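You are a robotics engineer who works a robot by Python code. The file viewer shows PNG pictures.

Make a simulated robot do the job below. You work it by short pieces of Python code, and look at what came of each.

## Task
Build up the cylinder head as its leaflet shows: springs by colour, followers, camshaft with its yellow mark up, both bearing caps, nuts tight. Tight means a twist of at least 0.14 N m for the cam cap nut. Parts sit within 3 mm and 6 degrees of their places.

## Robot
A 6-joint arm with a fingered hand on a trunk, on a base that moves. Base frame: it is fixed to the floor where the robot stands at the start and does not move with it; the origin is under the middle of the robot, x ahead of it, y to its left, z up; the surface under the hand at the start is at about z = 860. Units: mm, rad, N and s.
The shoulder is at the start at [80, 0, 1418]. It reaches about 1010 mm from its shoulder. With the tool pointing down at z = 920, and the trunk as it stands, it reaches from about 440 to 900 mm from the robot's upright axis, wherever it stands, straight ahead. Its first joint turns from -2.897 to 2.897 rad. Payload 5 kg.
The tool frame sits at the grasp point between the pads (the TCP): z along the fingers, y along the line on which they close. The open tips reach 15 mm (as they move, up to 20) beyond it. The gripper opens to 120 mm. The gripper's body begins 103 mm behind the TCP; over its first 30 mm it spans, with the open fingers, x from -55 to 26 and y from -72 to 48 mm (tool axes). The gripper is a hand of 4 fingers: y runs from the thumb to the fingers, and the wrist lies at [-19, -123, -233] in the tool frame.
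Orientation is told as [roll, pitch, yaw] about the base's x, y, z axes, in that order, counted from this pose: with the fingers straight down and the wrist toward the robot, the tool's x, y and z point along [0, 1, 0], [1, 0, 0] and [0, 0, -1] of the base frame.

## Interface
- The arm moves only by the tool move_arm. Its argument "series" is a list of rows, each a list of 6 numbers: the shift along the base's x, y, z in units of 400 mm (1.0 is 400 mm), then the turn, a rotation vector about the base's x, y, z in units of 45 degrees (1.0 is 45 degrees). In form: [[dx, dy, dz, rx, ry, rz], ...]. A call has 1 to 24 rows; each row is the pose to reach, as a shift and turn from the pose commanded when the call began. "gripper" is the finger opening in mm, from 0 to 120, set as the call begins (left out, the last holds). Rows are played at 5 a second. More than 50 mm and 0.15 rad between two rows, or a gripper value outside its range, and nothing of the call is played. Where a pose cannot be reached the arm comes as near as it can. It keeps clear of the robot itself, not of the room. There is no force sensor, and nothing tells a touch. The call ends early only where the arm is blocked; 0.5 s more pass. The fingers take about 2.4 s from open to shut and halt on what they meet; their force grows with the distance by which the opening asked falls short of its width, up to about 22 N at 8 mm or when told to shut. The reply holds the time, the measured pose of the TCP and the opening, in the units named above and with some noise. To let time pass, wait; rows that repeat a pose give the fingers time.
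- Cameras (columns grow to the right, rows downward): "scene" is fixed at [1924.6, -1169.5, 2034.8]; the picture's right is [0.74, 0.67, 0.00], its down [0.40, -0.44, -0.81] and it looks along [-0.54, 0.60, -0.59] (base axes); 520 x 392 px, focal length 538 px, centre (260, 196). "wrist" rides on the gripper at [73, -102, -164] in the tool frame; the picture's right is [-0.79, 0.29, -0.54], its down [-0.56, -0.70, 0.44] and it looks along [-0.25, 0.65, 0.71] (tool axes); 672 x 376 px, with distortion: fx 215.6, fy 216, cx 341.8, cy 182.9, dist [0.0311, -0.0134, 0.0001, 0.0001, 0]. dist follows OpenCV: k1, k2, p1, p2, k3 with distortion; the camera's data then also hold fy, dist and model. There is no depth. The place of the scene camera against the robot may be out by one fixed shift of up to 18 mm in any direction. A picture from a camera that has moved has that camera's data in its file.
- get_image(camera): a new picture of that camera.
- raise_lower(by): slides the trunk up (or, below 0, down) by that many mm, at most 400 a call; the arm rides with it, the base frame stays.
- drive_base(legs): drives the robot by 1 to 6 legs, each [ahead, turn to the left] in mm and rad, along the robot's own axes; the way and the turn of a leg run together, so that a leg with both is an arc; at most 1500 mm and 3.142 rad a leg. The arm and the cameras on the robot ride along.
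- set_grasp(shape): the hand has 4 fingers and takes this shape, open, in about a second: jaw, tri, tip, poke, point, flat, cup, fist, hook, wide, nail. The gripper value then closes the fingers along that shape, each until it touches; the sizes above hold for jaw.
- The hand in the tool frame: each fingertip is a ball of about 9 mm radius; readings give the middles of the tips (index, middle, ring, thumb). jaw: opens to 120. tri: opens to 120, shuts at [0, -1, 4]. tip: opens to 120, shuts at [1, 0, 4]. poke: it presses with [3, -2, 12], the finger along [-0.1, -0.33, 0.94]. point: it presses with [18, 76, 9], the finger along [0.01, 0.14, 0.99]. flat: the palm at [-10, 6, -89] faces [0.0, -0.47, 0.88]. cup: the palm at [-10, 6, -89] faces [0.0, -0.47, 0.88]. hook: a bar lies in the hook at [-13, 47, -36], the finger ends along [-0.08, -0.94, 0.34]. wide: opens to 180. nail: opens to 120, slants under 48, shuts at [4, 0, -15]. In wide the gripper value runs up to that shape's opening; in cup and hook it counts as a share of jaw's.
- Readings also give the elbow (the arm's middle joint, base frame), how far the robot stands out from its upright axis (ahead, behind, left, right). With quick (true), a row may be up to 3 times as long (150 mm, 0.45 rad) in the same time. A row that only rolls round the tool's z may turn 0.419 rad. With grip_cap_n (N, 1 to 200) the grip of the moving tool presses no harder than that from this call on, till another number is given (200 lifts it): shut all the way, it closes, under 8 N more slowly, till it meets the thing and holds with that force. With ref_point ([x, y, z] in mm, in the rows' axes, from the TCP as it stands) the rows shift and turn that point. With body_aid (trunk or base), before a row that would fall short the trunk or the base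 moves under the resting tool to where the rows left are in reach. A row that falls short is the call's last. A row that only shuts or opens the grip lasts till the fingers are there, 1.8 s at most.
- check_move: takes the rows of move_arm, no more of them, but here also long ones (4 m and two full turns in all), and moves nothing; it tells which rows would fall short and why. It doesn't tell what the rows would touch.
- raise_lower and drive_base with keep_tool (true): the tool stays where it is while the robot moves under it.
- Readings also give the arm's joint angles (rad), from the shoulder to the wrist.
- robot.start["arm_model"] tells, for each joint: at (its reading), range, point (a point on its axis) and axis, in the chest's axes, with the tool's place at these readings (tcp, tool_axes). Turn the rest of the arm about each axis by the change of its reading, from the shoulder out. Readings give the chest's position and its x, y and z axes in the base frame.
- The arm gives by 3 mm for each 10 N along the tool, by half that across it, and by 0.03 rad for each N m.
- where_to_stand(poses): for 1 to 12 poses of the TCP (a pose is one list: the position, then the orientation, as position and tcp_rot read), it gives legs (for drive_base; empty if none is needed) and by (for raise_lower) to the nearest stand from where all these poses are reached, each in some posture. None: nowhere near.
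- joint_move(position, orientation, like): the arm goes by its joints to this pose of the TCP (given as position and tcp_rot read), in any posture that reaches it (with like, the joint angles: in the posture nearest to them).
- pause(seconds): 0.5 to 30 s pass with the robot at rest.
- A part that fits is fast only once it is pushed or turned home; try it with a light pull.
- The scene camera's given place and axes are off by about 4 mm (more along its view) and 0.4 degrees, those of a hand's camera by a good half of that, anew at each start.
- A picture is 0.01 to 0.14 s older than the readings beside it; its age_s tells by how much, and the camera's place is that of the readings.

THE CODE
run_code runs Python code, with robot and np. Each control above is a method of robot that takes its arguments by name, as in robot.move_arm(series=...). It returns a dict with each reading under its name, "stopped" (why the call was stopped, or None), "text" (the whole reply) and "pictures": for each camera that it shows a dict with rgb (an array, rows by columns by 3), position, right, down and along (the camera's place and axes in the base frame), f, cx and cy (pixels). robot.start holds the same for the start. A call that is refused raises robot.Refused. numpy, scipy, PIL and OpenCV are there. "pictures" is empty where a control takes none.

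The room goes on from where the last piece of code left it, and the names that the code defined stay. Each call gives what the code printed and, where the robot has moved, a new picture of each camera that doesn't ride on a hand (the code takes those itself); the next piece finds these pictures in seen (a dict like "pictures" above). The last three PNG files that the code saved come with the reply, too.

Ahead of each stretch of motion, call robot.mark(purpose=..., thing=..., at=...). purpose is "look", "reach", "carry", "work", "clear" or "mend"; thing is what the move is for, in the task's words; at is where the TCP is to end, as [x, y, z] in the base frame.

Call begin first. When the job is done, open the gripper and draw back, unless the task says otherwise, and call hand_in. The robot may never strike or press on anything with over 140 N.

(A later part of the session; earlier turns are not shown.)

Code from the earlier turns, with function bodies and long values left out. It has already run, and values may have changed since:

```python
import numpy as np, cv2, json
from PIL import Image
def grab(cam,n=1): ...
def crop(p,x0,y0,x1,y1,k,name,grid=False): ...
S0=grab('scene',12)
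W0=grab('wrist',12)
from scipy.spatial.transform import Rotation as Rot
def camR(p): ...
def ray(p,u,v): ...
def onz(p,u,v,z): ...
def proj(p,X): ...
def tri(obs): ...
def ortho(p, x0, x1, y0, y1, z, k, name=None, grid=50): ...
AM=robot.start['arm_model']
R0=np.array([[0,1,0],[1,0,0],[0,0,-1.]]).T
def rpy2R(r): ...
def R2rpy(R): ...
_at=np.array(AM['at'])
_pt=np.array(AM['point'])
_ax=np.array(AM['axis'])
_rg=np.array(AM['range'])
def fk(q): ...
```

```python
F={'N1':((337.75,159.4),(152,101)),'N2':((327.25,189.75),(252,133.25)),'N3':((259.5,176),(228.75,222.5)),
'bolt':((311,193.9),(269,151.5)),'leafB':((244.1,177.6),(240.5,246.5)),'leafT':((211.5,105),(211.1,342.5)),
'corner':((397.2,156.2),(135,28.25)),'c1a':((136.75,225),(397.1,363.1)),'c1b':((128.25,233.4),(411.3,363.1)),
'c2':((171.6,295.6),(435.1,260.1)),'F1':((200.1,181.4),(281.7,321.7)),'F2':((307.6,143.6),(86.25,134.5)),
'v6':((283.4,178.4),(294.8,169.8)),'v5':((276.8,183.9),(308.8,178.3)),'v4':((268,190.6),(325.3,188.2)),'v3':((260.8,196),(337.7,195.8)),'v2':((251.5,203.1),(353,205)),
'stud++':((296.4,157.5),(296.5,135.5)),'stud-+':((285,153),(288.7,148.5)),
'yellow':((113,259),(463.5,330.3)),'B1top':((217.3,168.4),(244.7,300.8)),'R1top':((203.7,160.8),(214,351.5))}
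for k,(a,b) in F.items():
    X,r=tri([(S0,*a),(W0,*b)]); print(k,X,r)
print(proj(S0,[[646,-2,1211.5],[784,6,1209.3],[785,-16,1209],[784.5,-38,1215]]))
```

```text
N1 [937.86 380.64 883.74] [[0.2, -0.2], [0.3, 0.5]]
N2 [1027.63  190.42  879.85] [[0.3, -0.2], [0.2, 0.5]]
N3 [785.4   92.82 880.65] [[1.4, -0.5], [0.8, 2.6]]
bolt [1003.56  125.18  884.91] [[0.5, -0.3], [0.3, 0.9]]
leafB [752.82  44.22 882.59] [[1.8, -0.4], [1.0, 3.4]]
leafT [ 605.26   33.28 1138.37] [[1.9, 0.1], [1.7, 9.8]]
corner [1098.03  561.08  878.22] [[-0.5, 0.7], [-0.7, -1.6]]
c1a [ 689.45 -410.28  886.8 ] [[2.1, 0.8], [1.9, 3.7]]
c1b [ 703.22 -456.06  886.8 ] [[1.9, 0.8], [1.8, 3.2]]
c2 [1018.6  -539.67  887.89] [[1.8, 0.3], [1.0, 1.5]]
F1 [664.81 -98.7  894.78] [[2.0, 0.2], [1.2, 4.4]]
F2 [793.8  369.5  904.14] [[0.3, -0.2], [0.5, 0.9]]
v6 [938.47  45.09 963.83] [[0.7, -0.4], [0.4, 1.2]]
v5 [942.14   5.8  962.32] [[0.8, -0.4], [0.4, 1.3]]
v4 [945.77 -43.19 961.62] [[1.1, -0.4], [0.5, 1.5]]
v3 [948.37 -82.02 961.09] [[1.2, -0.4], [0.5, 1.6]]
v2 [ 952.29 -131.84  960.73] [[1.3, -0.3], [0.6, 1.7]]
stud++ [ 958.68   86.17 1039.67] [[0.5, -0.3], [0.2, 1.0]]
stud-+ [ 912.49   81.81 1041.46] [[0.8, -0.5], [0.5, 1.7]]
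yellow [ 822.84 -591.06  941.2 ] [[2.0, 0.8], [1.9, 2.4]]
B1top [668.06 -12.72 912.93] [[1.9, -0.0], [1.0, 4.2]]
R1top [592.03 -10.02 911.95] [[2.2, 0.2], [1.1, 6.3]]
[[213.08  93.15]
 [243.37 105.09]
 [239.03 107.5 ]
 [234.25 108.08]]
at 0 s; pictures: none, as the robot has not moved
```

```python
from scipy.optimize import least_squares
def adj(p,dx,dr):
    q=dict(p); R=Rot.from_rotvec(dr).as_matrix()
    q['position']=np.array(p['position'])+dx
    for k in ('right','down','along'): q[k]=R@np.array(p[k])
    return q
names=list(F); X0=np.array([tri([(S0,*F[k][0]),(W0,*F[k][1])])[0] for k in names])
tipsX=[[646,-2,1211.5],[784,6,1209.3],[784.5,-38,1215]]; tipsuv=np.array([[209.5,90.3],[239.8,101.5],[231.5,105.3]])
def res(x):
    S=adj(S0,x[:3],x[3:6]);W=adj(W0,x[6:9],x[9:12]);X=x[12:].reshape(-1,3)
    r=[((proj(S,X)-[F[k][0] for k in names])/0.4).ravel(),((proj(W,X)-[F[k][1] for k in names])/0.4).ravel(),((proj(S,tipsX)-tipsuv)/0.7).ravel(),x[:3]/10,x[3:6]/0.005,x[6:9]/1.5,x[9:12]/0.003]
    z=dict(zip(names,X[:,2]))
    r.append(np.array([z['N1']-z['N2'],z['N1']-z['N3'],z['F1']-z['F2'],z['c1a']-z['c2'],z['c1b']-z['c2'],z['v6']-z['v2'],z['B1top']-z['R1top']])/0.7)
    return np.concatenate(r)
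o=least_squares(res,np.r_[np.zeros(12),X0.ravel()],x_scale='jac',loss='soft_l1')
print(o.cost,o.x[:3],o.x[3:6]*57.3,o.x[6:9],o.x[9:12]*57.3)
for k,X in zip(names,o.x[12:].reshape(-1,3)): print(k,X)
SADJ=o.x[:6].copy(); S0c=adj(S0,SADJ[:3],SADJ[3:])
print(np.round(o.fun,1))
```

```text
7.794957253582377 [ 0.25  0.38 -6.3 ] [-0.16 -0.06 -0.44] [-1.05 -0.85  0.34] [0.01 0.09 0.04]
N1 [947.26 391.69 866.71]
N2 [1037.81  194.51  866.68]
N3 [792.15  97.21 866.68]
bolt [1013.41  128.09  872.32]
leafB [759.44  48.15 869.3 ]
leafT [ 608.58   35.94 1127.44]
corner [1109.56  573.27  860.95]
c1a [ 693.59 -408.73  882.33]
c1b [ 707.04 -454.64  882.43]
c2 [1023.41 -540.7   882.48]
F1 [669.51 -97.12 885.13]
F2 [799.99 382.79 885.08]
v6 [948.17  46.34 952.44]
v5 [951.61   6.26 951.7 ]
v4 [955.05 -43.45 951.82]
v3 [957.42 -82.76 951.9 ]
v2 [ 960.94 -133.09  952.4 ]
stud++ [ 969.86   87.8  1028.92]
stud-+ [ 923.36   84.11 1030.39]
yellow [ 826.57 -589.92  937.27]
B1top [672.69 -10.21 901.21]
R1top [595.93  -6.57 901.17]
[ 0.5 -0.2 -0.2  0.   0.8 -0.3 -0.   0.   1.7 -0.2 -1.3 -0.  -0.7  1.5  0.2 -0.3 -0.3 -0.2  0.1  0.3  0.2  0.2 -0.2 -0.1 -0.3  0.2 -0.4  0.2 -0.1  0.   0.
 -0.  -0.1 -0.1 -0.1  0.1  0.7 -0.4  0.   0.   0.1  0.1  0.8 -0.1 -0.   0.3  0.  -0.2  0.1  0.4 -0.  -0.   0.2  0.5 -0.1 -0.2 -0.  -0.6  0.3  0.  -0.1 -0.2
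 -0.3  0.3  0.   0.1  0.  -0.1 -0.1 -0.2 -0.1 -0.3 -0.  -0.1  0.   0.   0.  -0.1 -0.  -0.1  0.1  0.4  0.   0.  -0.   0.   0.1  0.2 -0.3 -0.2 -0.1  0.6 -1.3
 -0.5  0.   0.  -0.6 -0.6 -0.2 -1.5 -0.7 -0.6  0.2  0.1  0.5  0.2  0.   0.   0.1 -0.2 -0.1  0.1  0.1]
at 0 s; pictures: none, as the robot has not moved
```

```python
leg=onz(S0c,1078/3,915/3,0); print('leg',leg)
for z in (150,200,250,300,350):
    print(z,onz(S0c,1080/3,815/3,z),onz(S0c,930/3,745/3,z),'long',onz(S0c,345/3,1080/3,z),onz(S0c,410/3,1030/3,z))
for uv in [(90,775),(535,1100),(1193,470),(520,510),(275,658)]:
    print(onz(S0c,uv[0]/3-.5,uv[1]/3-.5,860))
crop(S0,0,230,260,392,5,'a.png',20)
crop(S0,260,130,420,330,6,'b.png',20)
# leaflet corners
for nm,uv,z in [('TR',(279,69),1127.5),('BR',(305.7,133.8),869)]: print(nm,onz(S0c,*uv,z))
```

```text
leg [1073.52  522.85    0.  ]
150 [1018.58  583.01  150.  ] [730.38 555.16 150.  ] long [ 545.89 -532.25  150.  ] [ 544.85 -419.33  150.  ]
200 [1042.7   536.38  200.  ] [762.17 509.26 200.  ] long [ 582.59 -549.21  200.  ] [ 581.58 -439.29  200.  ]
250 [1066.82  489.74  250.  ] [793.97 463.37 250.  ] long [ 619.3  -566.16  250.  ] [ 618.31 -459.25  250.  ]
300 [1090.94  443.1   300.  ] [825.76 417.47 300.  ] long [ 656.   -583.11  300.  ] [ 655.05 -479.2   300.  ]
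350 [1115.06  396.47  350.  ] [857.55 371.58 350.  ] long [ 692.7  -600.06  350.  ] [ 691.78 -499.16  350.  ]
[ 547.11 -721.29  860.  ]
[1202.61 -677.37  860.  ]
[1107.07  579.54  860.  ]
[502.07 -88.68 860.  ]
[ 525.38 -478.35  860.  ]
TR [ 585.27  448.   1127.5 ]
BR [728.53 463.58 869.  ]
at 0 s; pictures: a.png, b.png
```

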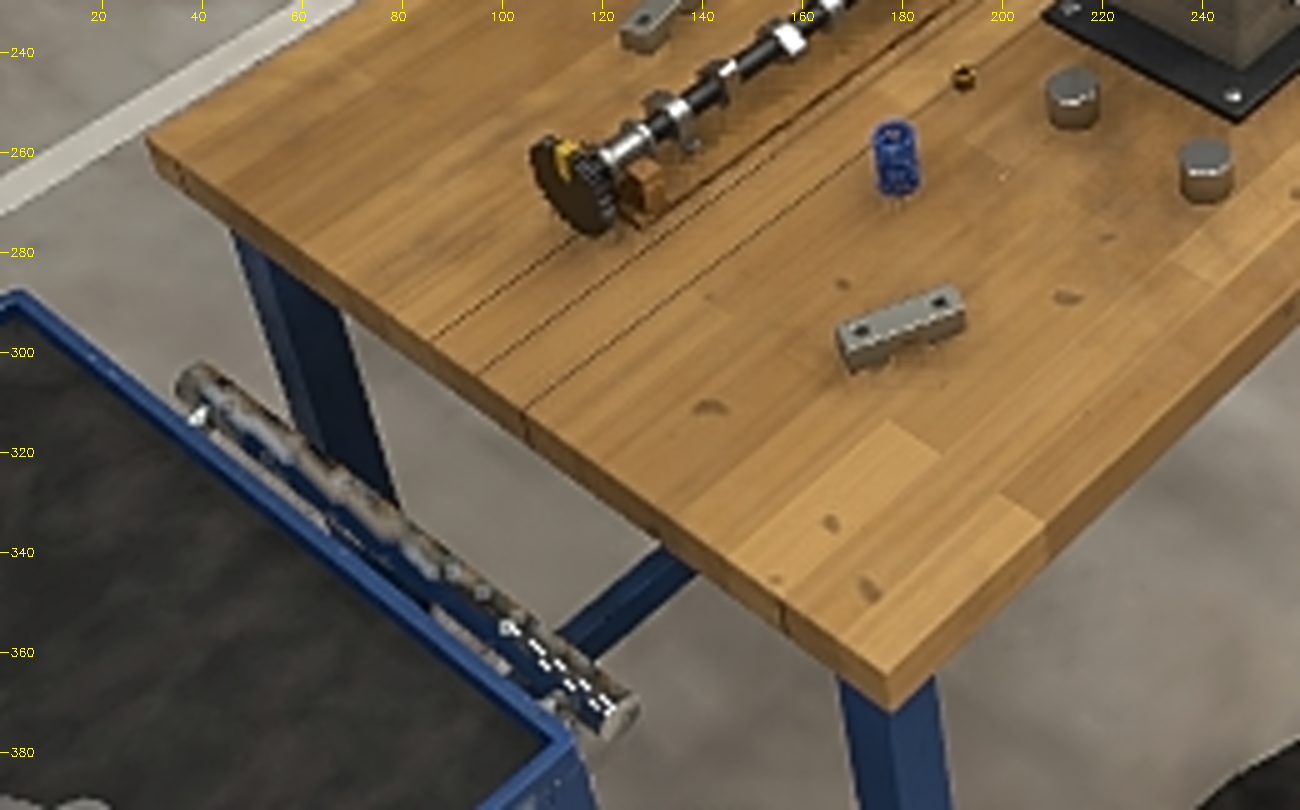

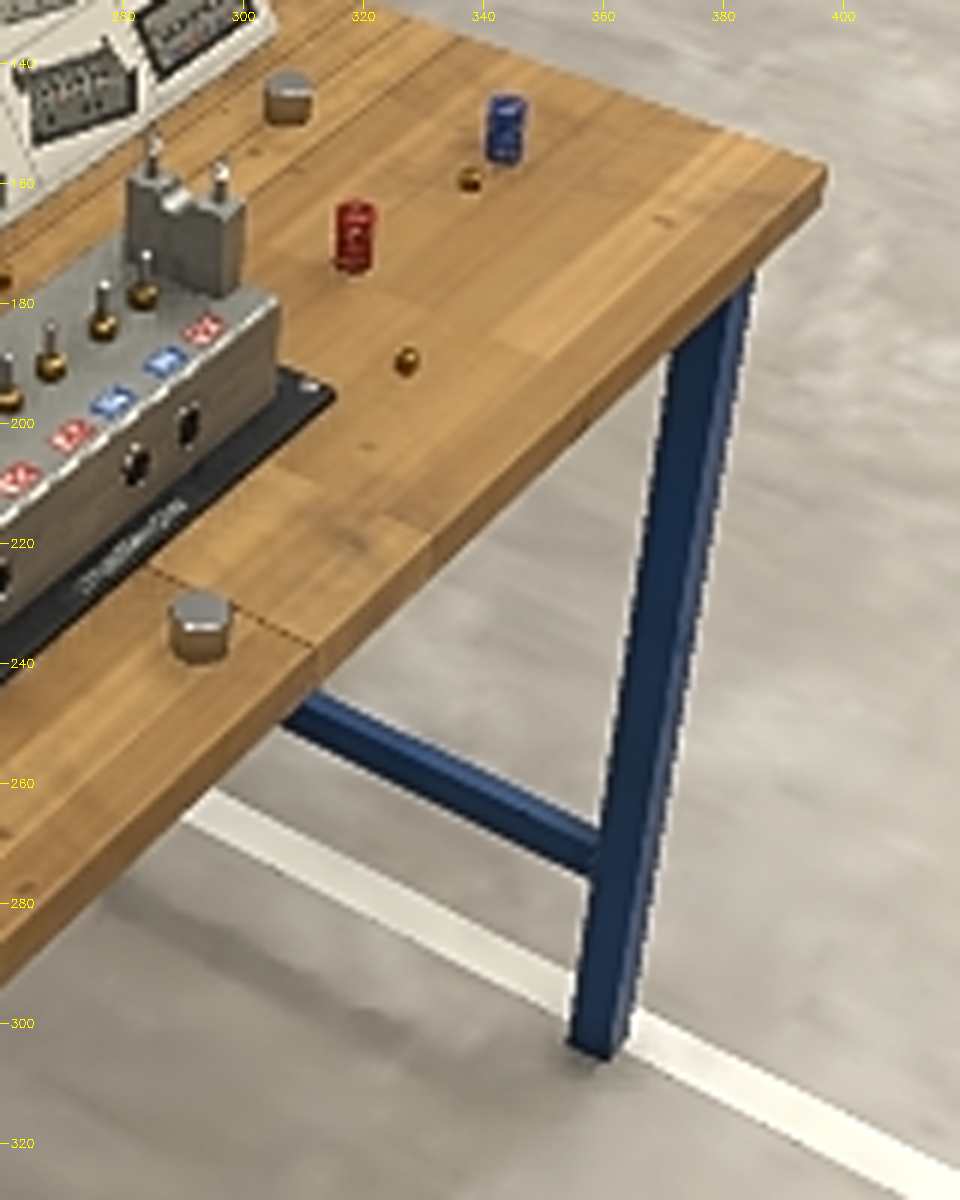

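```python
def orthoY(p,x0,x1,z0,z1,y,k,name,pts=[]):
    xs=np.arange(x0,x1,1/k); zs=np.arange(z1,z0,-1/k); XX,ZZ=np.meshgrid(xs,zs)
    P=np.stack([XX.ravel(),np.full(XX.size,y),ZZ.ravel()],1); uv=proj(p,P).reshape(XX.shape+(2,)).astype(np.float32)
    im=cv2.remap(p['rgb'],uv[...,0],uv[...,1],cv2.INTER_CUBIC)
    for x in np.arange(x0,x1,50):
        cv2.putText(im,str(int(x)),(int((x-x0)*k)-10,15),0,0.4,(0,255,255),1)
        for z in np.arange(z0,z1,50): cv2.drawMarker(im,(int((x-x0)*k),int((z1-z)*k)),(0,255,255),cv2.MARKER_CROSS,5,1)
    for z in np.arange(z0,z1,50): cv2.putText(im,str(int(z)),(2,int((z1-z)*k)+4),0,0.4,(0,255,255),1)
    for q in pts: cv2.circle(im,(int((q[0]-x0)*k),int((z1-q[2])*k)),4,(255,0,0),-1)
    Image.fromarray(im).save(name)
pp=fk(_at)[2]+[0,0,1417.8]
orthoY(S0c,-200,900,1000,1600,-55,1.4,'a.png',pp)
for nm,uv in [('redstand',(307,53)),('redstand2',(278,43)),('left red',(15,217)),('left red2',(85,178))]: print(nm,onz(S0c,*uv,0))
print(onz(S0c,0,290,850),onz(S0c,113,378,850))
```

```text
redstand [-1135.62  2953.27     0.  ]
redstand2 [-1523.77  2969.07     0.  ]
left red [-862.34 -264.8     0.  ]
left red2 [-903.24  252.03   -0.  ]
[ 598.35 -848.04  850.  ] [1100.79 -805.54  850.  ]
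at 0 s; pictures: a.png
```

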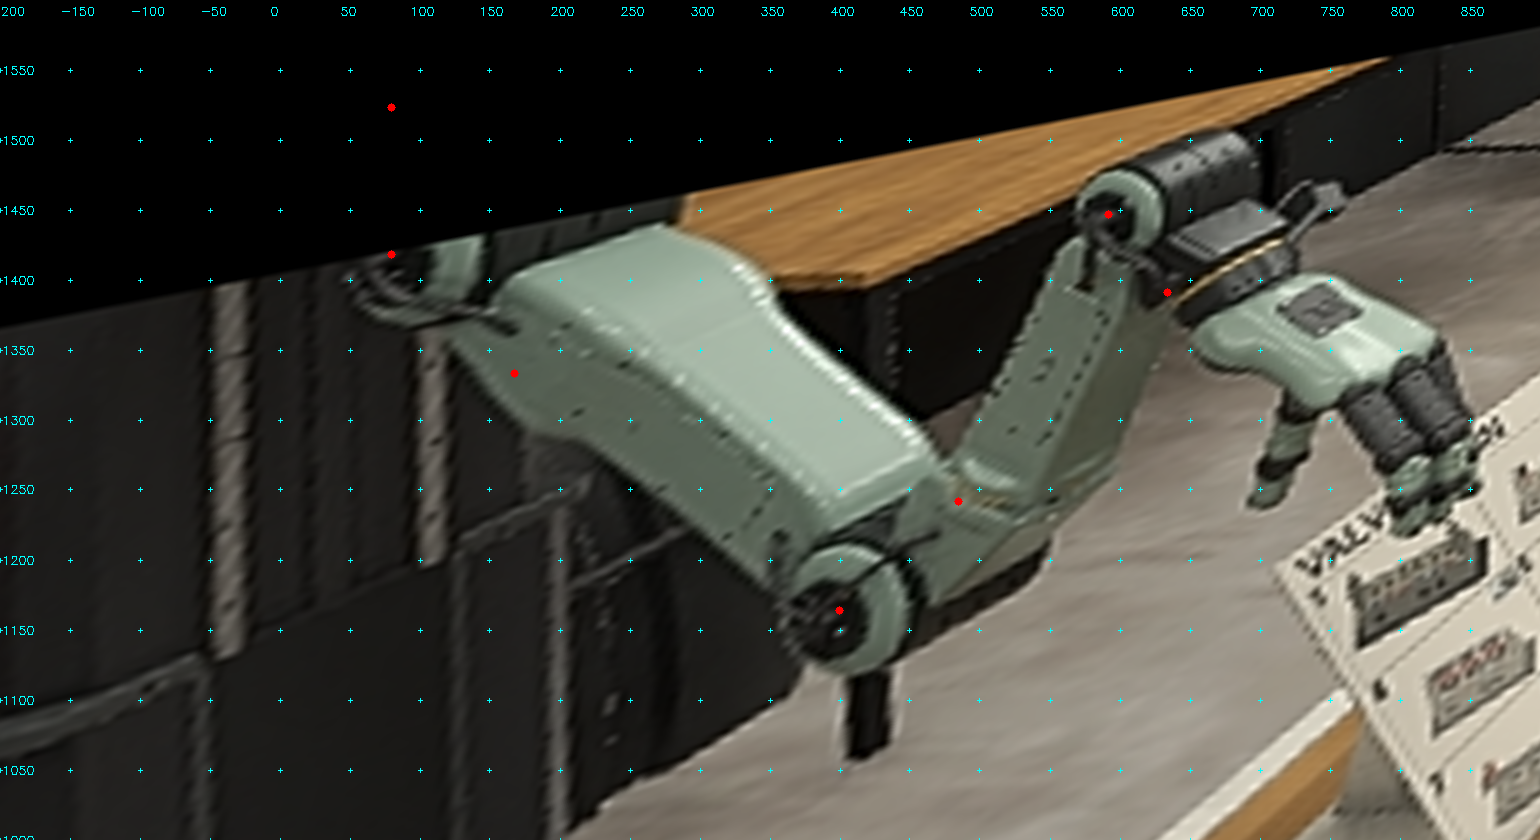

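```python
def Rz(a): return Rot.from_rotvec([0,0,a]).as_matrix()
def RA(i,a): return Rot.from_rotvec(_ax[i]/np.linalg.norm(_ax[i])*a).as_matrix()
_TA=np.array(AM['tool_axes']).T; _TA=Rot.from_matrix(_TA).as_matrix()
WR=_TA.T@(_pt[5]-np.array(AM['tcp']))
SH=_pt[1]; L1=np.linalg.norm(_pt[3]-SH); L2=np.linalg.norm(_pt[5]-_pt[3])
def _el(v): return np.arctan2(v[2],np.hypot(v[0],v[1]))
E1=_el(_pt[3]-SH);E2=_el(_pt[5]-_pt[3]); AZ0=np.arctan2(_pt[5][1]-SH[1],_pt[5][0]-SH[0])
def ik(P,R,ch):
    # ch=(x,y,heading,z)
    Rc=Rz(ch[2]); p=Rc.T@(np.array(P,float)-[ch[0],ch[1],ch[3]]); R=Rc.T@R
    w=p+R@WR-SH; d=np.linalg.norm(w)
    if d>L1+L2-0.5 or d<L1-L2+1: return None
    a=np.arccos((L1*L1+d*d-L2*L2)/(2*L1*d)); b=np.arccos((L2*L2+d*d-L1*L1)/(2*L2*d)); e=_el(w)
    q=_at.copy(); q[0]+=-(np.arctan2(w[1],w[0])-AZ0); q[1]+=(e-a)-E1; q[3]+=(a+b)-(E2-E1)
    R3=RA(0,q[0]-_at[0])@RA(1,q[1]-_at[1])@RA(3,q[3]-_at[3])
    M=R3.T@R@_TA.T   # = R5 R6 R7 (deltas)
    a5,a6,a7=[_ax[i]/np.linalg.norm(_ax[i]) for i in (4,5,6)]
    t=M@a7; q6=-np.arccos(np.clip(t@a5,-1,1)); d6=q6+np.arccos(a7@a5)
    s=RA(5,d6)@a7; s-=a5*(s@a5); tt=t-a5*(t@a5); d5=np.arctan2(np.cross(s,tt)@a5,s@tt)
    d7=Rot.from_matrix((RA(4,d5)@RA(5,d6)).T@M).as_rotvec()@a7
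    q[4]+=d5;q[5]+=d6;q[6]+=d7
    return q
def qok(q,m=0.03):
    return q is not None and all(_rg[i,0]+m<q[i]<_rg[i,1]-m for i in (0,1,3,4,5,6))
def seg(a,b,r0,r1,n): return [(*(np.array(a,float)+(np.array(b,float)-a)*t),r0+(r1-r0)*t) for t in np.linspace(0,1,n)]
def handS(w):
    h=w/2+9; S=[]
    for x in (8,-14,-36):
        S+=seg([x,h,4],[x,h*0.55+38,-28],10,11,3)+seg([x,h*0.55+38,-28],[x-2,38,-85],11,13,4)
    S+=seg([0,-h,4],[3,-h*0.5-35,-45],10,12,4)+seg([3,-h*0.5-35,-45],[5,-50,-110],13,22,4)
    for x in (4,-34): S+=seg([x,25,-100],[x,-55,-150],24,28,4)
    S+=seg([-19,-65,-158],[-19,-123,-233],42,45,4)
    S+=[(73,-102,-164,24),(50,-105,-185,20)]
    return np.array(S)
def body(P,R,ch,w=50):
    q=ik(P,R,ch)
    if q is None: return None,None
    pts=fk(q)[2]@Rz(ch[2]).T+[ch[0],ch[1],ch[3]]
    A=seg(pts[1],pts[3],62,58,10)+seg(pts[3],pts[4],60,52,3)+seg(pts[4],pts[5],50,45,7)
    H=handS(w); H[:,:3]=H[:,:3]@R.T+P
    return q,np.vstack([A,H])
TH=np.radians(4.1); U=np.array([np.cos(TH),np.sin(TH),0]); V=np.array([-np.sin(TH),np.cos(TH),0]); Z=np.array([0,0,1.])
def boxd(X,c,ax,h):
    l=np.abs((X-c)@np.array(ax).T)-h
    return np.linalg.norm(np.maximum(l,0),axis=1)+np.minimum(l.max(1),0)
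_b=np.array([759.4,46,866.]);_t=np.array([608.6,35,1129.]);_e=(_t-_b)/np.linalg.norm(_t-_b);_e-=V*(_e@V);_n=np.cross(V,_e)
OBS={'leaf':((_b+_t)/2+V*211,[_e,V,_n],np.array([153,212,4.])),
     'stand':(np.array([662,39,862.])+V*211,[U,V,Z],np.array([97,211,3.])),
     'table':(np.array([830,-60,840.]),[U,V,Z],np.array([332,635,20.])),
     'head':(np.array([956,-63,903.]),[U,V,Z],np.array([60,172,43.]))}
def clear(P,R,ch,w=50,keys=('leaf',)):
    q,S=body(P,R,ch,w)
    if not qok(q): return -999
    c=min((boxd(S[:,:3],*OBS[k])-S[:,3]).min() for k in keys)
    # own column
    l=(S[3:13,:3]-[ch[0],ch[1],0])@Rz(ch[2]); cs=(l[:,0]-S[3:13,3]+0).min()
    return min(c,cs+25)
print(ik(robot.start['position'],rpy2R(robot.start['tcp_rot']),(0,0,0,1417.8)),WR,L1,L2)
PART={'B1':(672.7,-10.2,901),'R1':(596,-6.6,901),'F1':(669.5,-97.1,885),'F2':(800,382.8,885),'N1':(947.3,391.7,870),'N2':(1037.8,194.5,870),'N3':(792.2,97.2,870)}
for k,uv,z in [('B2',(178,256),901),('B3',(344,147),901),('R2',(184.2,170.6),901),('R3',(318.4,164.3),901),('F3',(162.8,191.5),885),('F4',(292.4,231.2),885),('F5',(213.6,246.2),885),('F6',(240.2,260.2),885),('N4',(191.8,244.6),867),('C1',(132.5,229.2),882.4),('C2',(179.4,292.7),882.4),('C2a',(187.3,289.9),882.4),('C2b',(171.6,295.6),882.4)]:
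    PART[k]=tuple(onz(S0c,*uv,z)); print(k,np.array(PART[k]))
print(onz(W0,125,76,901),onz(W0,204,127,901))
```

```text
[ 0.04  0.81  0.    1.85  0.03 -2.01 -0.02] [ -19.45 -122.95 -232.95] 408.956452449402 341.994751421714
B2 [ 927.54 -430.43  901.  ]
B3 [941.22 437.11 901.  ]
R2 [ 589.63 -103.09  901.  ]
R3 [940.64 266.97 901.  ]
F3 [ 614.62 -230.26  885.  ]
F4 [1103.69  -91.44  885.  ]
F5 [ 963.34 -314.7   885.  ]
F6 [1070.55 -305.3   885.  ]
N4 [ 890.02 -342.71  867.  ]
C1 [ 700.8  -432.25  882.4 ]
C2 [1031.04 -518.2   882.4 ]
C2a [1039.84 -495.67  882.4 ]
C2b [1022.85 -540.53  882.4 ]
[942.86 440.04 901.  ] [944.62 268.29 901.  ]
at 0 s; pictures: none, as the robot has not moved
```

```python
import time
def Rw(yaw,pitch=0,roll=0): return Rz(np.radians(yaw))@Rot.from_euler('xy',[np.radians(roll),np.radians(pitch)]).as_matrix()@R0
def best(P,b,yaws,pitches=(0,),lift=50,w=48,zs=np.arange(1300,1562,40)):
    out=[]
    for pi in pitches:
      for y in yaws:
        R=Rw(y,pi)
        for z in zs:
            ch=(b[0],b[1],b[2],z)
            if not qok(ik(P,R,ch)): continue
            c=min(clear(np.array(P)+[0,0,l],R,ch,w) for l in (0,lift))
            out.append((round(c),y,pi,z))
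    out.sort(key=lambda t:-min(t[0],45)+abs(t[1])*0.05+abs(t[2])*0.1)
    return out[:1]
t=time.time()
for u,v in [(165,0),(165,-100),(165,-200)]:
    b=u*U+v*V; b=(b[0],b[1],TH); print('stand',u,v)
    for k in ['B1','R1','R2','B3','R3','F2','F4','F6','N1','N2','N3','C2']:
        P=np.array(PART[k])-[0,0,10 if k[0]!='N' else 0]
        print(' ',k,best(P,b,range(-90,106,15)))
    print(time.time()-t)
```

```text
stand 165 0
  B1 [(16, 15, 0, np.int64(1340))]
  R1 [(20, 45, 0, np.int64(1380))]
  R2 [(46, 15, 0, np.int64(1340))]
  B3 [(-18, 0, 0, np.int64(1380))]
  R3 [(20, 30, 0, np.int64(1540))]
  F2 [(-5, 105, 0, np.int64(1460))]
  F4 []
  F6 []
  N1 [(-14, 0, 0, np.int64(1420))]
  N2 [(-12, -15, 0, np.int64(1380))]
  N3 [(8, 105, 0, np.int64(1540))]
  C2 []
0.8017067909240723
stand 165 -100
  B1 [(16, 15, 0, np.int64(1300))]
  R1 [(20, 45, 0, np.int64(1340))]
  R2 [(49, 75, 0, np.int64(1500))]
  B3 []
  R3 [(8, 15, 0, np.int64(1500))]
  F2 [(4, 60, 0, np.int64(1540))]
  F4 []
  F6 [(148, -30, 0, np.int64(1300))]
  N1 [(-51, 30, 0, np.int64(1300))]
  N2 [(-24, 0, 0, np.int64(1340))]
  N3 [(17, 90, 0, np.int64(1340))]
  C2 []
1.4011921882629395
stand 165 -200
  B1 [(16, 15, 0, np.int64(1300))]
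  R1 [(31, -30, 0, np.int64(1420))]
  R2 [(48, 90, 0, np.int64(1500))]
  B3 []
  R3 [(-12, 0, 0, np.int64(1380))]
  F2 [(-22, 45, 0, np.int64(1460))]
  F4 []
  F6 [(160, 0, 0, np.int64(1300))]
  N1 []
  N2 []
  N3 [(17, 90, 0, np.int64(1300))]
  C2 [(155, -30, 0, np.int64(1300))]
1.9256963729858398
at 0 s; pictures: none, as the robot has not moved
```

```python
ortho(S0c,-800,2600,-1200,2400,0,0.36,'a.png',grid=200)
ortho(W0,-800,3600,-1600,2800,0,0.28,'b.png',grid=200)
for z in (0,200,450,650,850): print(z,onz(S0c,292,372,z),onz(S0c,240,391,z),onz(S0c,344,391,z))
crop(S0,210,340,380,392,8,'c.png',20)
for u,v in [(1440,-130),(1480,-130),(1480,-200),(1520,-130)]:
    b=u*U+v*V; b=(b[0],b[1],TH+np.pi); print('stand',u,v,b)
    for k in PART:
        P=np.array(PART[k])-[0,0,10 if k[0]!='N' else 0]
        print(' ',k,[(a,y,int(z)) for a,y,_,z in best(P,b,range(90,271,15),zs=np.arange(1260,1562,50))],end='')
    print()
```

```text
0 [1068.39   -1.87   -0.  ] [ 962.68 -222.21    0.  ] [1292.77   71.92    0.  ]
200 [1152.83 -116.95  200.  ] [1057.55 -315.57  200.  ] [1355.09  -50.44  200.  ]
450 [1258.38 -260.81  450.  ] [1176.13 -432.27  450.  ] [1432.99 -203.39  450.  ]
650 [1342.83 -375.89  650.  ] [1270.99 -525.63  650.  ] [1495.31 -325.75  650.  ]
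850 [1427.27 -490.98  850.  ] [1365.86 -618.99  850.  ] [1557.63 -448.11  850.  ]
stand 1440 -130 (np.float64(1445.6093951838086), np.float64(-26.710981941954984), np.float64(3.2131511529215606))
  B1 [(-10, 105, 1260)]  R1 [(6, 105, 1260)]  F1 [(71, 90, 1310)]  F2 [(45, 90, 1260)]  N1 [(98, 90, 1260)]  N2 [(50, 90, 1360)]  N3 [(17, 90, 1360)]  B2 [(111, 105, 1510)]  B3 [(103, 90, 1260)]  R2 [(85, 120, 1260)]  R3 [(84, 90, 1360)]  F3 [(168, 120, 1260)]  F4 [(-11, 105, 1560)]  F5 [(98, 90, 1560)]  F6 [(61, 120, 1560)]  N4 [(110, 105, 1510)]  C1 [(144, 150, 1260)]  C2 [(90, 120, 1460)]  C2a [(87, 120, 1510)]  C2b [(94, 120, 1460)]
stand 1480 -130 (np.float64(1485.5070265010463), np.float64(-23.851084168647546), np.float64(3.2131511529215606))
  B1 [(-10, 105, 1260)]  R1 [(6, 120, 1260)]  F1 [(64, 105, 1260)]  F2 [(45, 90, 1260)]  N1 [(106, 90, 1260)]  N2 [(55, 90, 1410)]  N3 [(17, 90, 1360)]  B2 [(120, 105, 1460)]  B3 [(111, 90, 1260)]  R2 [(86, 135, 1260)]  R3 [(94, 90, 1360)]  F3 [(165, 150, 1260)]  F4 [(31, 270, 1510)]  F5 [(110, 90, 1560)]  F6 [(67, 120, 1560)]  N4 [(120, 105, 1460)]  C1 [(150, 165, 1260)]  C2 [(99, 120, 1460)]  C2a [(94, 120, 1460)]  C2b [(102, 120, 1410)]
stand 1480 -200 (np.float64(1490.5118476043342), np.float64(-93.67193897381362), np.float64(3.2131511529215606))
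  B1 [(-10, 105, 1260)]  R1 [(6, 120, 1260)]  F1 [(71, 90, 1260)]  F2 [(45, 90, 1260)]  N1 [(109, 90, 1260)]  N2 [(68, 90, 1360)]  N3 [(17, 90, 1310)]  B2 [(114, 105, 1510)]  B3 [(113, 90, 1260)]  R2 [(86, 135, 1260)]  R3 [(104, 90, 1310)]  F3 [(169, 135, 1260)]  F4 [(47, 270, 1560)]  F5 [(101, 90, 1560)]  F6 [(58, 120, 1560)]  N4 [(125, 90, 1510)]  C1 [(157, 135, 1260)]  C2 [(101, 105, 1510)]  C2a [(88, 120, 1510)]  C2b [(96, 120, 1460)]
stand 1520 -130 (np.float64(1525.404657818284), np.float64(-20.991186395340108), np.float64(3.2131511529215606))
  B1 [(-10, 105, 1260)]  R1 [(1, 150, 1260)]  F1 [(65, 120, 1260)]  F2 [(45, 90, 1260)]  N1 [(114, 90, 1260)]  N2 [(72, 90, 1360)]  N3 [(17, 90, 1310)]  B2 [(121, 120, 1410)]  B3 [(118, 90, 1260)]  R2 [(87, 165, 1260)]  R3 [(110, 90, 1310)]  F3 [(172, 180, 1260)]  F4 [(44, 105, 1510)]  F5 [(119, 90, 1510)]  F6 [(83, 105, 1560)]  N4 [(130, 105, 1410)]  C1 [(159, 180, 1260)]  C2 [(107, 120, 1410)]  C2a [(103, 120, 1460)]  C2b [(110, 120, 1360)]
at 0 s; pictures: a.png, b.png, c.png
```

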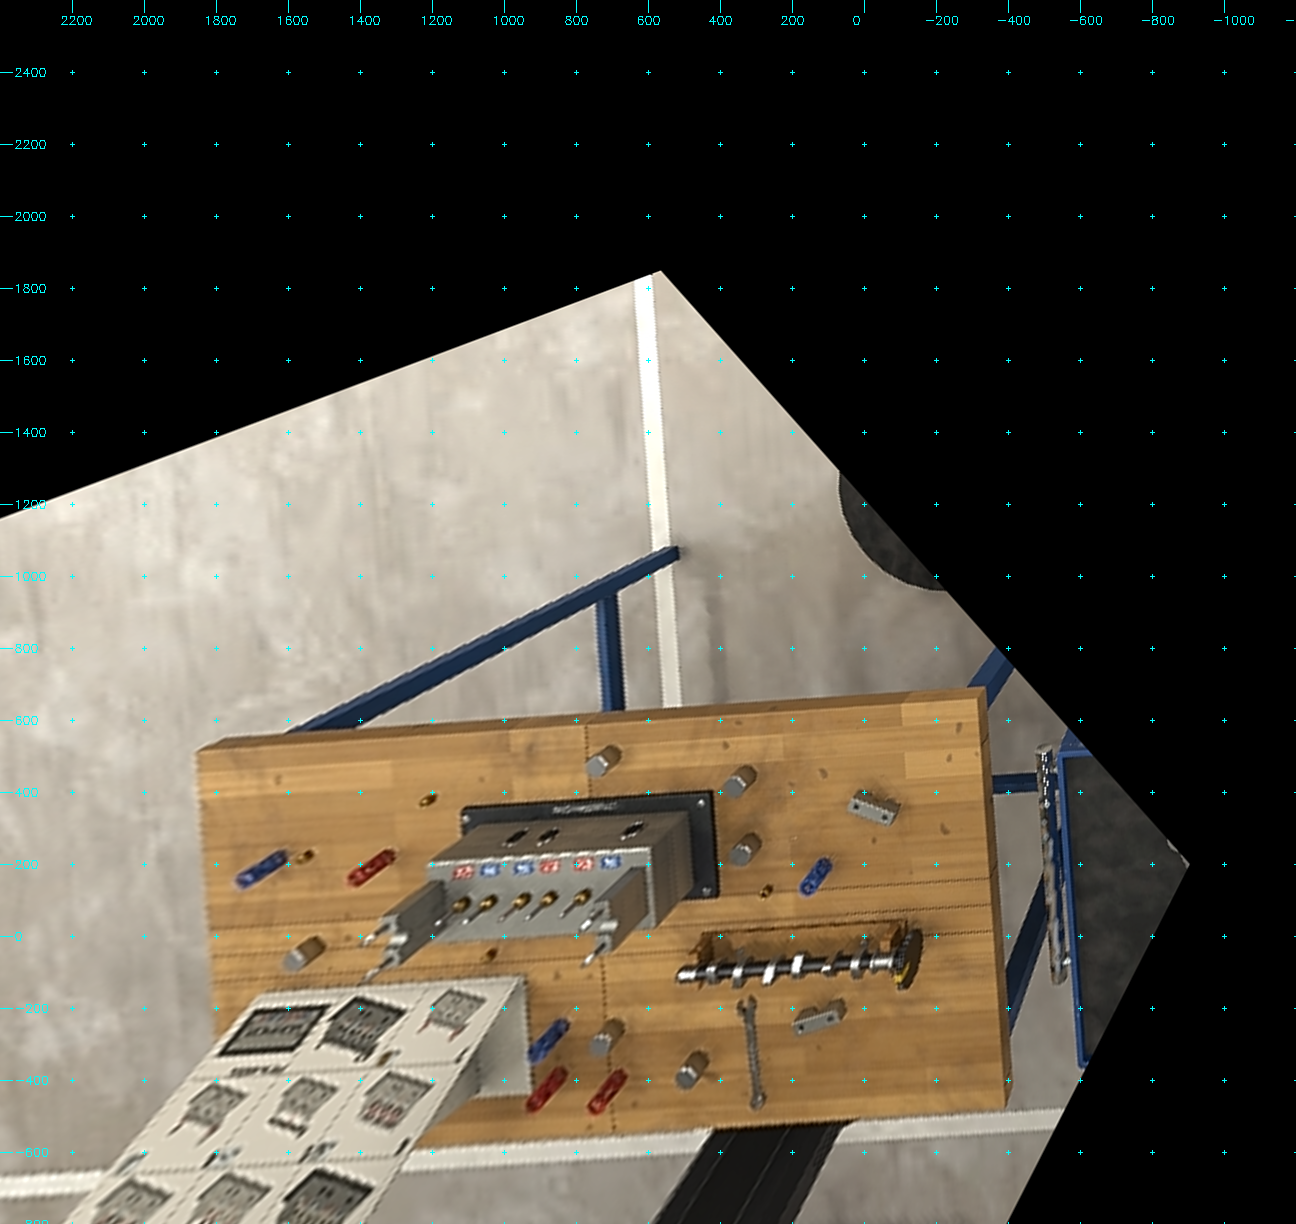

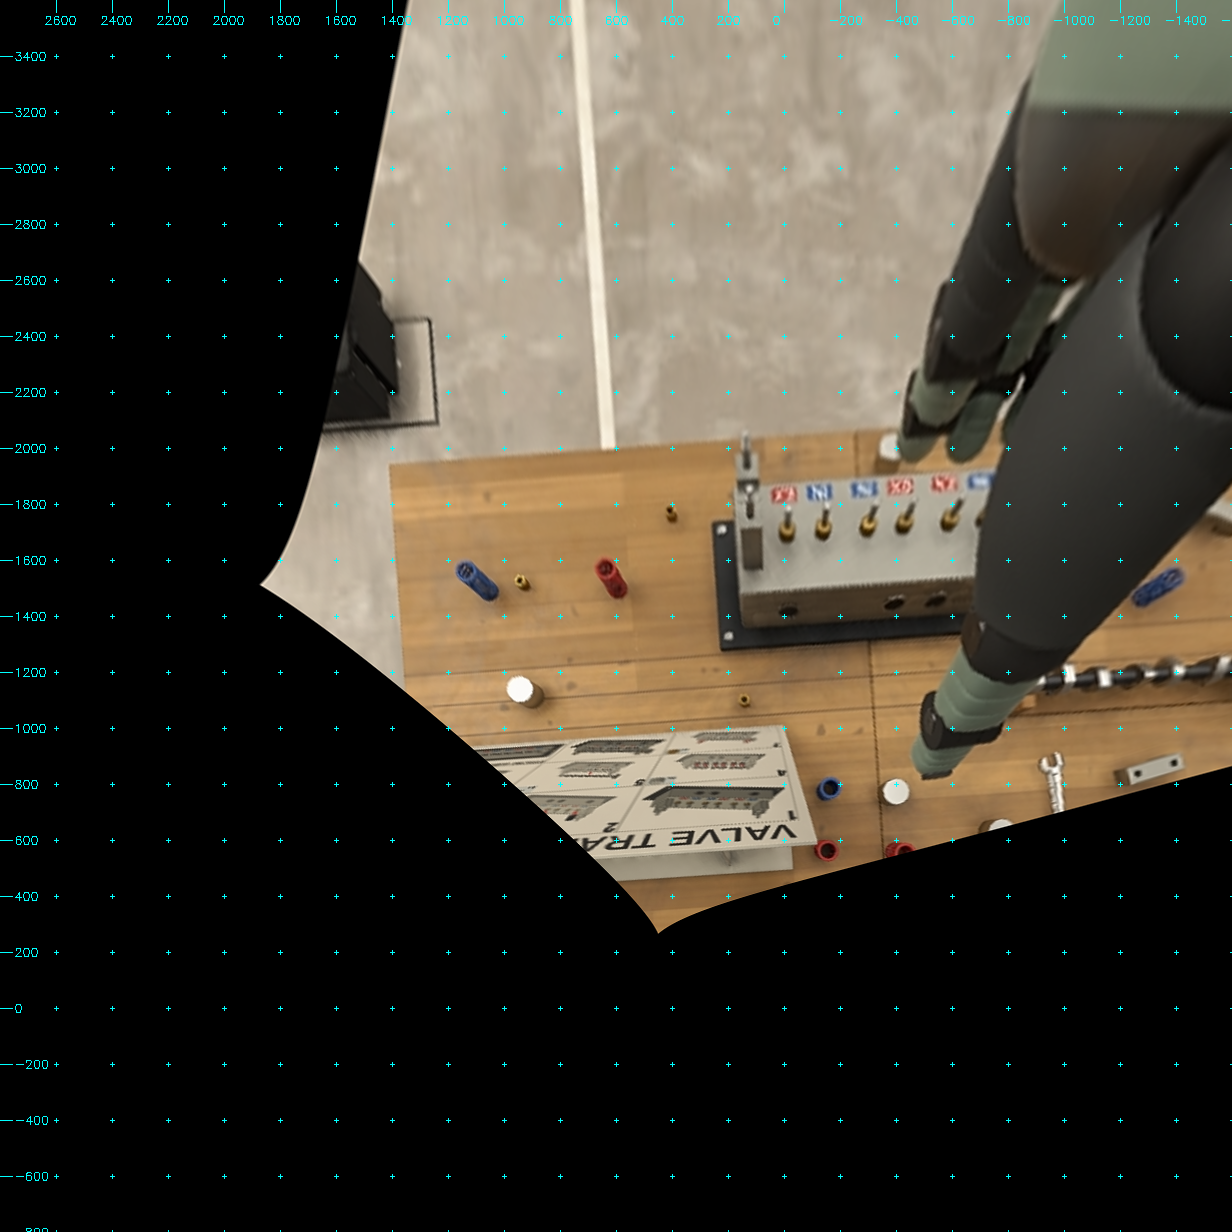

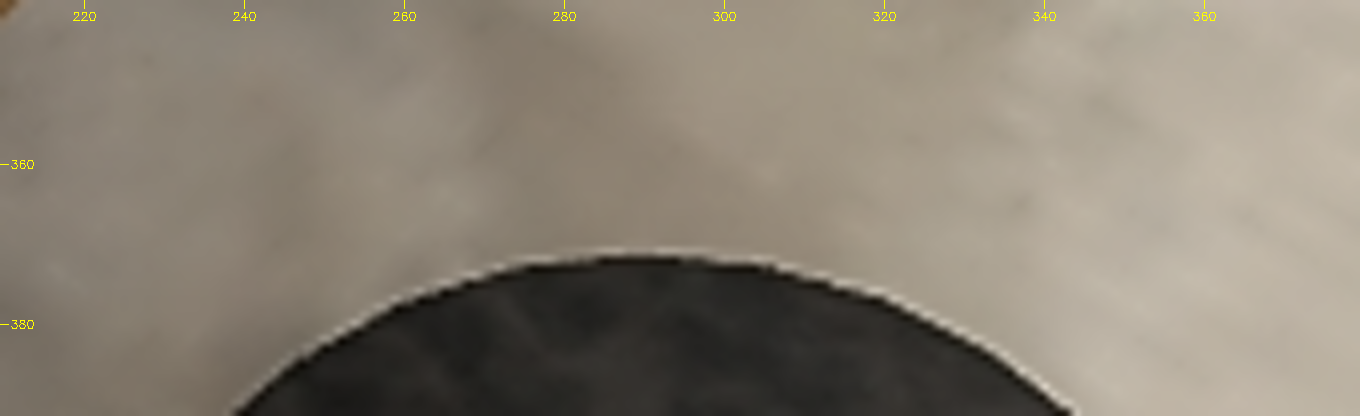

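```python
for i in range(5):
    r=robot.get_image(camera='wrist');p=r['pictures']['wrist']; print(p['position'],np.round(p['along']*1000,1),np.round(p['right']*1000,1),p['age_s'])
ch0=(0,0,0,1417.8)
for nm in ('B1',):
  for y in (0,10,20,30,40,50):
    print(nm,y,[[round(min(clear(np.array(PART[nm])+[0,0,l-8],Rw(y,0,ro),ch0,48) for l in (0,30,60,100,150,200))) for ro in (0,10,15)]])
b=1400*U+100*V; chf=(b[0],b[1],TH+np.pi,1380)
for nm in ('B1','R1'):
  for y in (120,135,150,165,180,195):
    print(nm,y,[[round(min(clear(np.array(PART[nm])+[0,0,l-8],Rw(y,0,ro),chf,48) for l in (0,30,60))) for ro in (0,-10,-15,-20)]])
r=robot.check_move(series=[[0,0,-0.1,0,0,0]]);print(r)
```

```text
[ 614.1   71.2 1376.6] [ 655.7 -252.2 -711.7] [ 285.9 -789.4  543.1] 0.039
[ 614.1   71.2 1376.6] [ 655.7 -252.2 -711.7] [ 285.9 -789.4  543.1] 0.039
[ 614.1   71.2 1376.6] [ 655.7 -252.2 -711.7] [ 285.9 -789.4  543.1] 0.039
[ 614.1   71.2 1376.6] [ 655.7 -252.2 -711.7] [ 285.9 -789.4  543.1] 0.039
[ 614.1   71.2 1376.6] [ 655.7 -252.2 -711.7] [ 285.9 -789.4  543.1] 0.039
B1 0 [[10, 10, 13]]
B1 10 [[18, 20, 26]]
B1 20 [[14, 19, 22]]
B1 30 [[6, 11, 13]]
B1 40 [[-2, 2, 4]]
B1 50 [[-7, -999, -999]]
B1 120 [[-14, -13, -11, -999]]
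B1 135 [[-16, -8, -5, 1]]
B1 150 [[-17, -4, 3, 11]]
B1 165 [[-16, 1, 10, 19]]
B1 180 [[-11, 7, 16, 25]]
B1 195 [[-10, 10, 21, 31]]
R1 120 [[4, -999, -999, -999]]
R1 135 [[-1, -999, -999, -999]]
R1 150 [[-1, 16, 26, -999]]
R1 165 [[-10, 13, 24, 35]]
R1 180 [[-18, 5, 17, 29]]
R1 195 [[-33, -6, 7, 20]]
{'stopped': None, 'text': 'every row is in reach\nfingertips at the last pose, as now bent (base frame): [[784.0, 6.0, 1170.0], [785.0, -16.0, 1169.0], [785.0, -38.0, 1174.0], [647.0, -2.0, 1171.0]]', 'every row is in reach': '', 'fingertips at the last pose, as now bent (base frame)': [[784.0, 6.0, 1170.0], [785.0, -16.0, 1169.0], [785.0, -38.0, 1174.0], [647.0, -2.0, 1171.0]], 'pictures': {}}
at 0 s; pictures: scene
```

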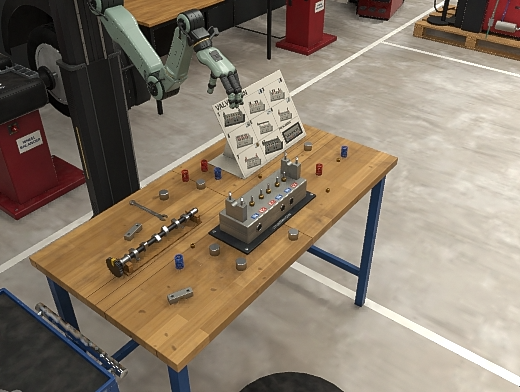

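```python
from scipy.interpolate import CubicSpline, PchipInterpolator
from scipy.spatial.transform import Slerp
import pickle,os
class St: pass
st=St(); st.P=np.array([715.4,-1.8,1213.9]); st.R=R0.copy(); st.last=robot.start; st.log=[]; st.pics=[]
def upd(r):
    st.last=r; st.log.append({k:v for k,v in r.items() if k!='pictures'}); return r
def chest():
    c=st.last['chest position']; a=st.last['chest axes']; return (c[0],c[1],np.arctan2(a[0][1],a[0][0]),c[2])
def mP(): return np.array(st.last['position'],float)
def mR(): return rpy2R(st.last['tcp_rot'])
def show(r=None):
    r=r or st.last
    print('t',r['time'],'stop',r['stopped'],'pos',r['position'],'rot',np.round(np.degrees(r['tcp_rot']),2),'w',r['gripper_width'],'err',mP()-st.P,np.round(np.degrees(Rot.from_matrix(mR()@st.R.T).as_rotvec()),2),'chest',np.round(chest(),3))
    print('  tips',r['fingertips'],'q',r['joint angles'])
def path(wps,v=38,w=0.115,P0=None,R0_=None,ease=True,end=0.3):
    P=[st.P if P0 is None else P0]+[np.array(p,float) for p,_ in wps]; Rs=[st.R if R0_ is None else R0_]
    for _,R in wps: Rs.append(Rs[-1] if R is None else R)
    rv=[np.zeros(3)]
    for a,b in zip(Rs[:-1],Rs[1:]): rv.append(rv[-1]+Rot.from_matrix(b@a.T).as_rotvec())
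    P=np.array(P);rv=np.array(rv)
    d=np.maximum(np.linalg.norm(np.diff(P,axis=0),axis=1)/v,np.linalg.norm(np.diff(rv,axis=0),axis=1)/w)+1e-6
    s=np.r_[0,np.cumsum(d)]; fP=PchipInterpolator(s,P); 
    ang=np.r_[0,np.cumsum(np.linalg.norm(np.diff(rv,axis=0),axis=1)+1e-9)]; fa=PchipInterpolator(s,ang); sl=Slerp(ang,Rot.from_matrix(Rs))
    ss=np.linspace(0,s[-1],600); PP=fP(ss); aa=np.clip(fa(ss),0,ang[-1])
    c=np.r_[0,np.cumsum(np.maximum(np.linalg.norm(np.diff(PP,axis=0),axis=1)/v,np.abs(np.diff(aa))/w)+1e-9)]
    L=c[-1]; n=max(1,int(np.ceil(L)))
    while True:
        wt=np.ones(n)
        if ease and n>=2:
            for i,f in enumerate((0.35,0.7)):
                if i<n: wt[i]=min(wt[i],f)
            for i,f in enumerate((end,0.65)):
                if i<n: wt[-1-i]=min(wt[-1-i],f)
        if wt.sum()>=L: break
        n+=1
    si=np.interp(np.cumsum(wt)/wt.sum()*L,c,ss)
    return [(fP(t),sl(np.clip(fa(t),0,ang[-1])).as_matrix()) for t in si]
def rows(poses,P=None,R=None):
    P=st.P if P is None else P; R=st.R if R is None else R
    return [list(map(float,np.r_[(p-P)/400,Rot.from_matrix(Q@R.T).as_rotvec()/(np.pi/4)])) for p,Q in poses]
def play(poses,gripper=None,**kw):
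    for i in range(0,len(poses),24):
        ps=poses[i:i+24]
        if gripper is not None: kw['gripper']=float(gripper)
        r=upd(robot.move_arm(series=rows(ps),**kw)); st.P=np.array(ps[-1][0],float); st.R=ps[-1][1]
        if r['stopped'] or 'short' in r['text']: print('!!',r['text']); break
    return r
def pclear(poses,w=50,ch=None,keys=('leaf',)): return [round(clear(p,R,ch or chest(),w,keys)) for p,R in poses]
def snap(tag,n=4):
    p=grab('wrist',n); p['tag']=tag; p['P']=mP(); p['R']=mR(); p['tips']=st.last['fingertips']; p['cP']=st.P.copy(); p['cR']=st.R.copy(); st.pics.append(p); return p
def full(p,name,k=2.2): crop(p,0,0,p['rgb'].shape[1],p['rgb'].shape[0],k,name,50)
W0.update(tag='start',P=mP(),R=mR(),tips=st.last['fingertips']); st.pics.append(W0)
B1=np.array(PART['B1'])
robot.mark(purpose='reach',thing='blue spring',at=[672.7,-10.2,889])
r=upd(robot.set_grasp(shape='tri')); print(r['text'])
ps=path([((672,-25,1080),Rw(12)),((672,-14,960),Rw(12))]); print(len(ps),pclear(ps,90))
```

```text
time: 0.9
position: [715.8, -1.9, 1213.8]
tcp_rot: [0.0, -0.003, 0.001]
gripper_width: 118.4
shape: tri
fingertips: [[11.1, 68.0, 4.9], [-11.6, 69.1, 5.1], [-33.4, -8.2, -62.6], [-0.1, -70.3, 2.5]]
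joint angles: [0.042, 0.805, 0.0, 1.854, 0.028, -2.011, -0.021]
elbow: [398.4, -12.4, 1161.5]
trunk travel left (down, up): [-697.0, 143.0]
robot x, y, heading: [0.4, -1.2, 0.003]
stands out: [807.0, 296.0, 338.0, 338.0]
chest position: [-1.0, -1.0, 1417.8]
chest axes: [[1.0, 0.0, -0.0001], [0.0, 1.0, 0.0], [0.0001, 0.0, 1.0]]
9 [-999, -999, 55, 57, 52, 43, 33, 24, 23]
at 1 s; pictures: scene
```

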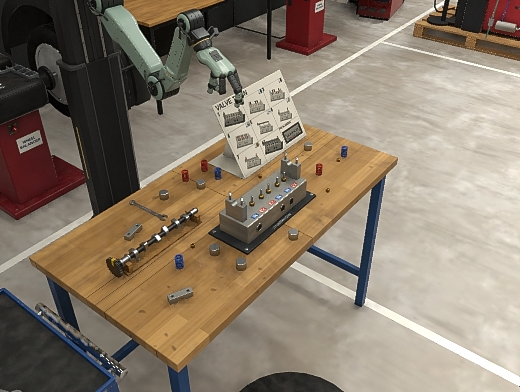

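```python
ps=path([((700,-18,1130),Rw(8)),((675,-22,1030),Rw(12)),((672,-13,945),Rw(12))]); print(len(ps),pclear(ps,80),[round(ik(p,R,chest())[5],3) for p,R in ps])
c=robot.check_move(series=rows(ps)); print(c['text'])
if 'every row' in c['text']:
    play(ps,gripper=50); show(); p1=snap('B1hover'); full(p1,'a.png')
    print(p1['position'],st.P+st.R@[73,-102,-164], st.R.T@camR(p1).T, R0.T@camR(W0).T)
```

```text
10 [-999, 71, 61, 55, 50, 45, 40, 25, 24, 24] [np.float64(-1.992), np.float64(-1.954), np.float64(-1.898), np.float64(-1.841), np.float64(-1.785), np.float64(-1.72), np.float64(-1.64), np.float64(-1.554), np.float64(-1.496), np.float64(-1.469)]
every row is in reach
fingertips at the last pose, as now bent (base frame): [[736.0, 12.0, 941.0], [742.0, -9.0, 940.0], [671.0, -47.0, 1008.0], [604.0, -28.0, 942.0]]
t 3.4 stop None pos [672.0, -13.1, 944.6] rot [-0.06 -0.29 11.75] w 50.5 err [ 0.  -0.1 -0.4] [ 0.   -0.29 -0.25] chest [  -1.    -1.2    0.  1417.8]
  tips [[11.3, 33.6, 5.0], [-11.0, 34.5, 3.8], [-33.1, -9.2, -65.5], [0.6, -35.4, 3.3]] q [0.119, 0.316, 0.0, 1.772, 0.194, -1.466, -0.283]
[ 558.6   39.7 1108.1] [ 557.05   37.2  1109.  ] [[-0.79 -0.56 -0.26]
 [ 0.28 -0.7   0.66]
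 [-0.54  0.45  0.71]] [[-0.79 -0.56 -0.25]
 [ 0.29 -0.7   0.66]
 [-0.54  0.45  0.71]]
at 3 s; pictures: scene, a.png
```

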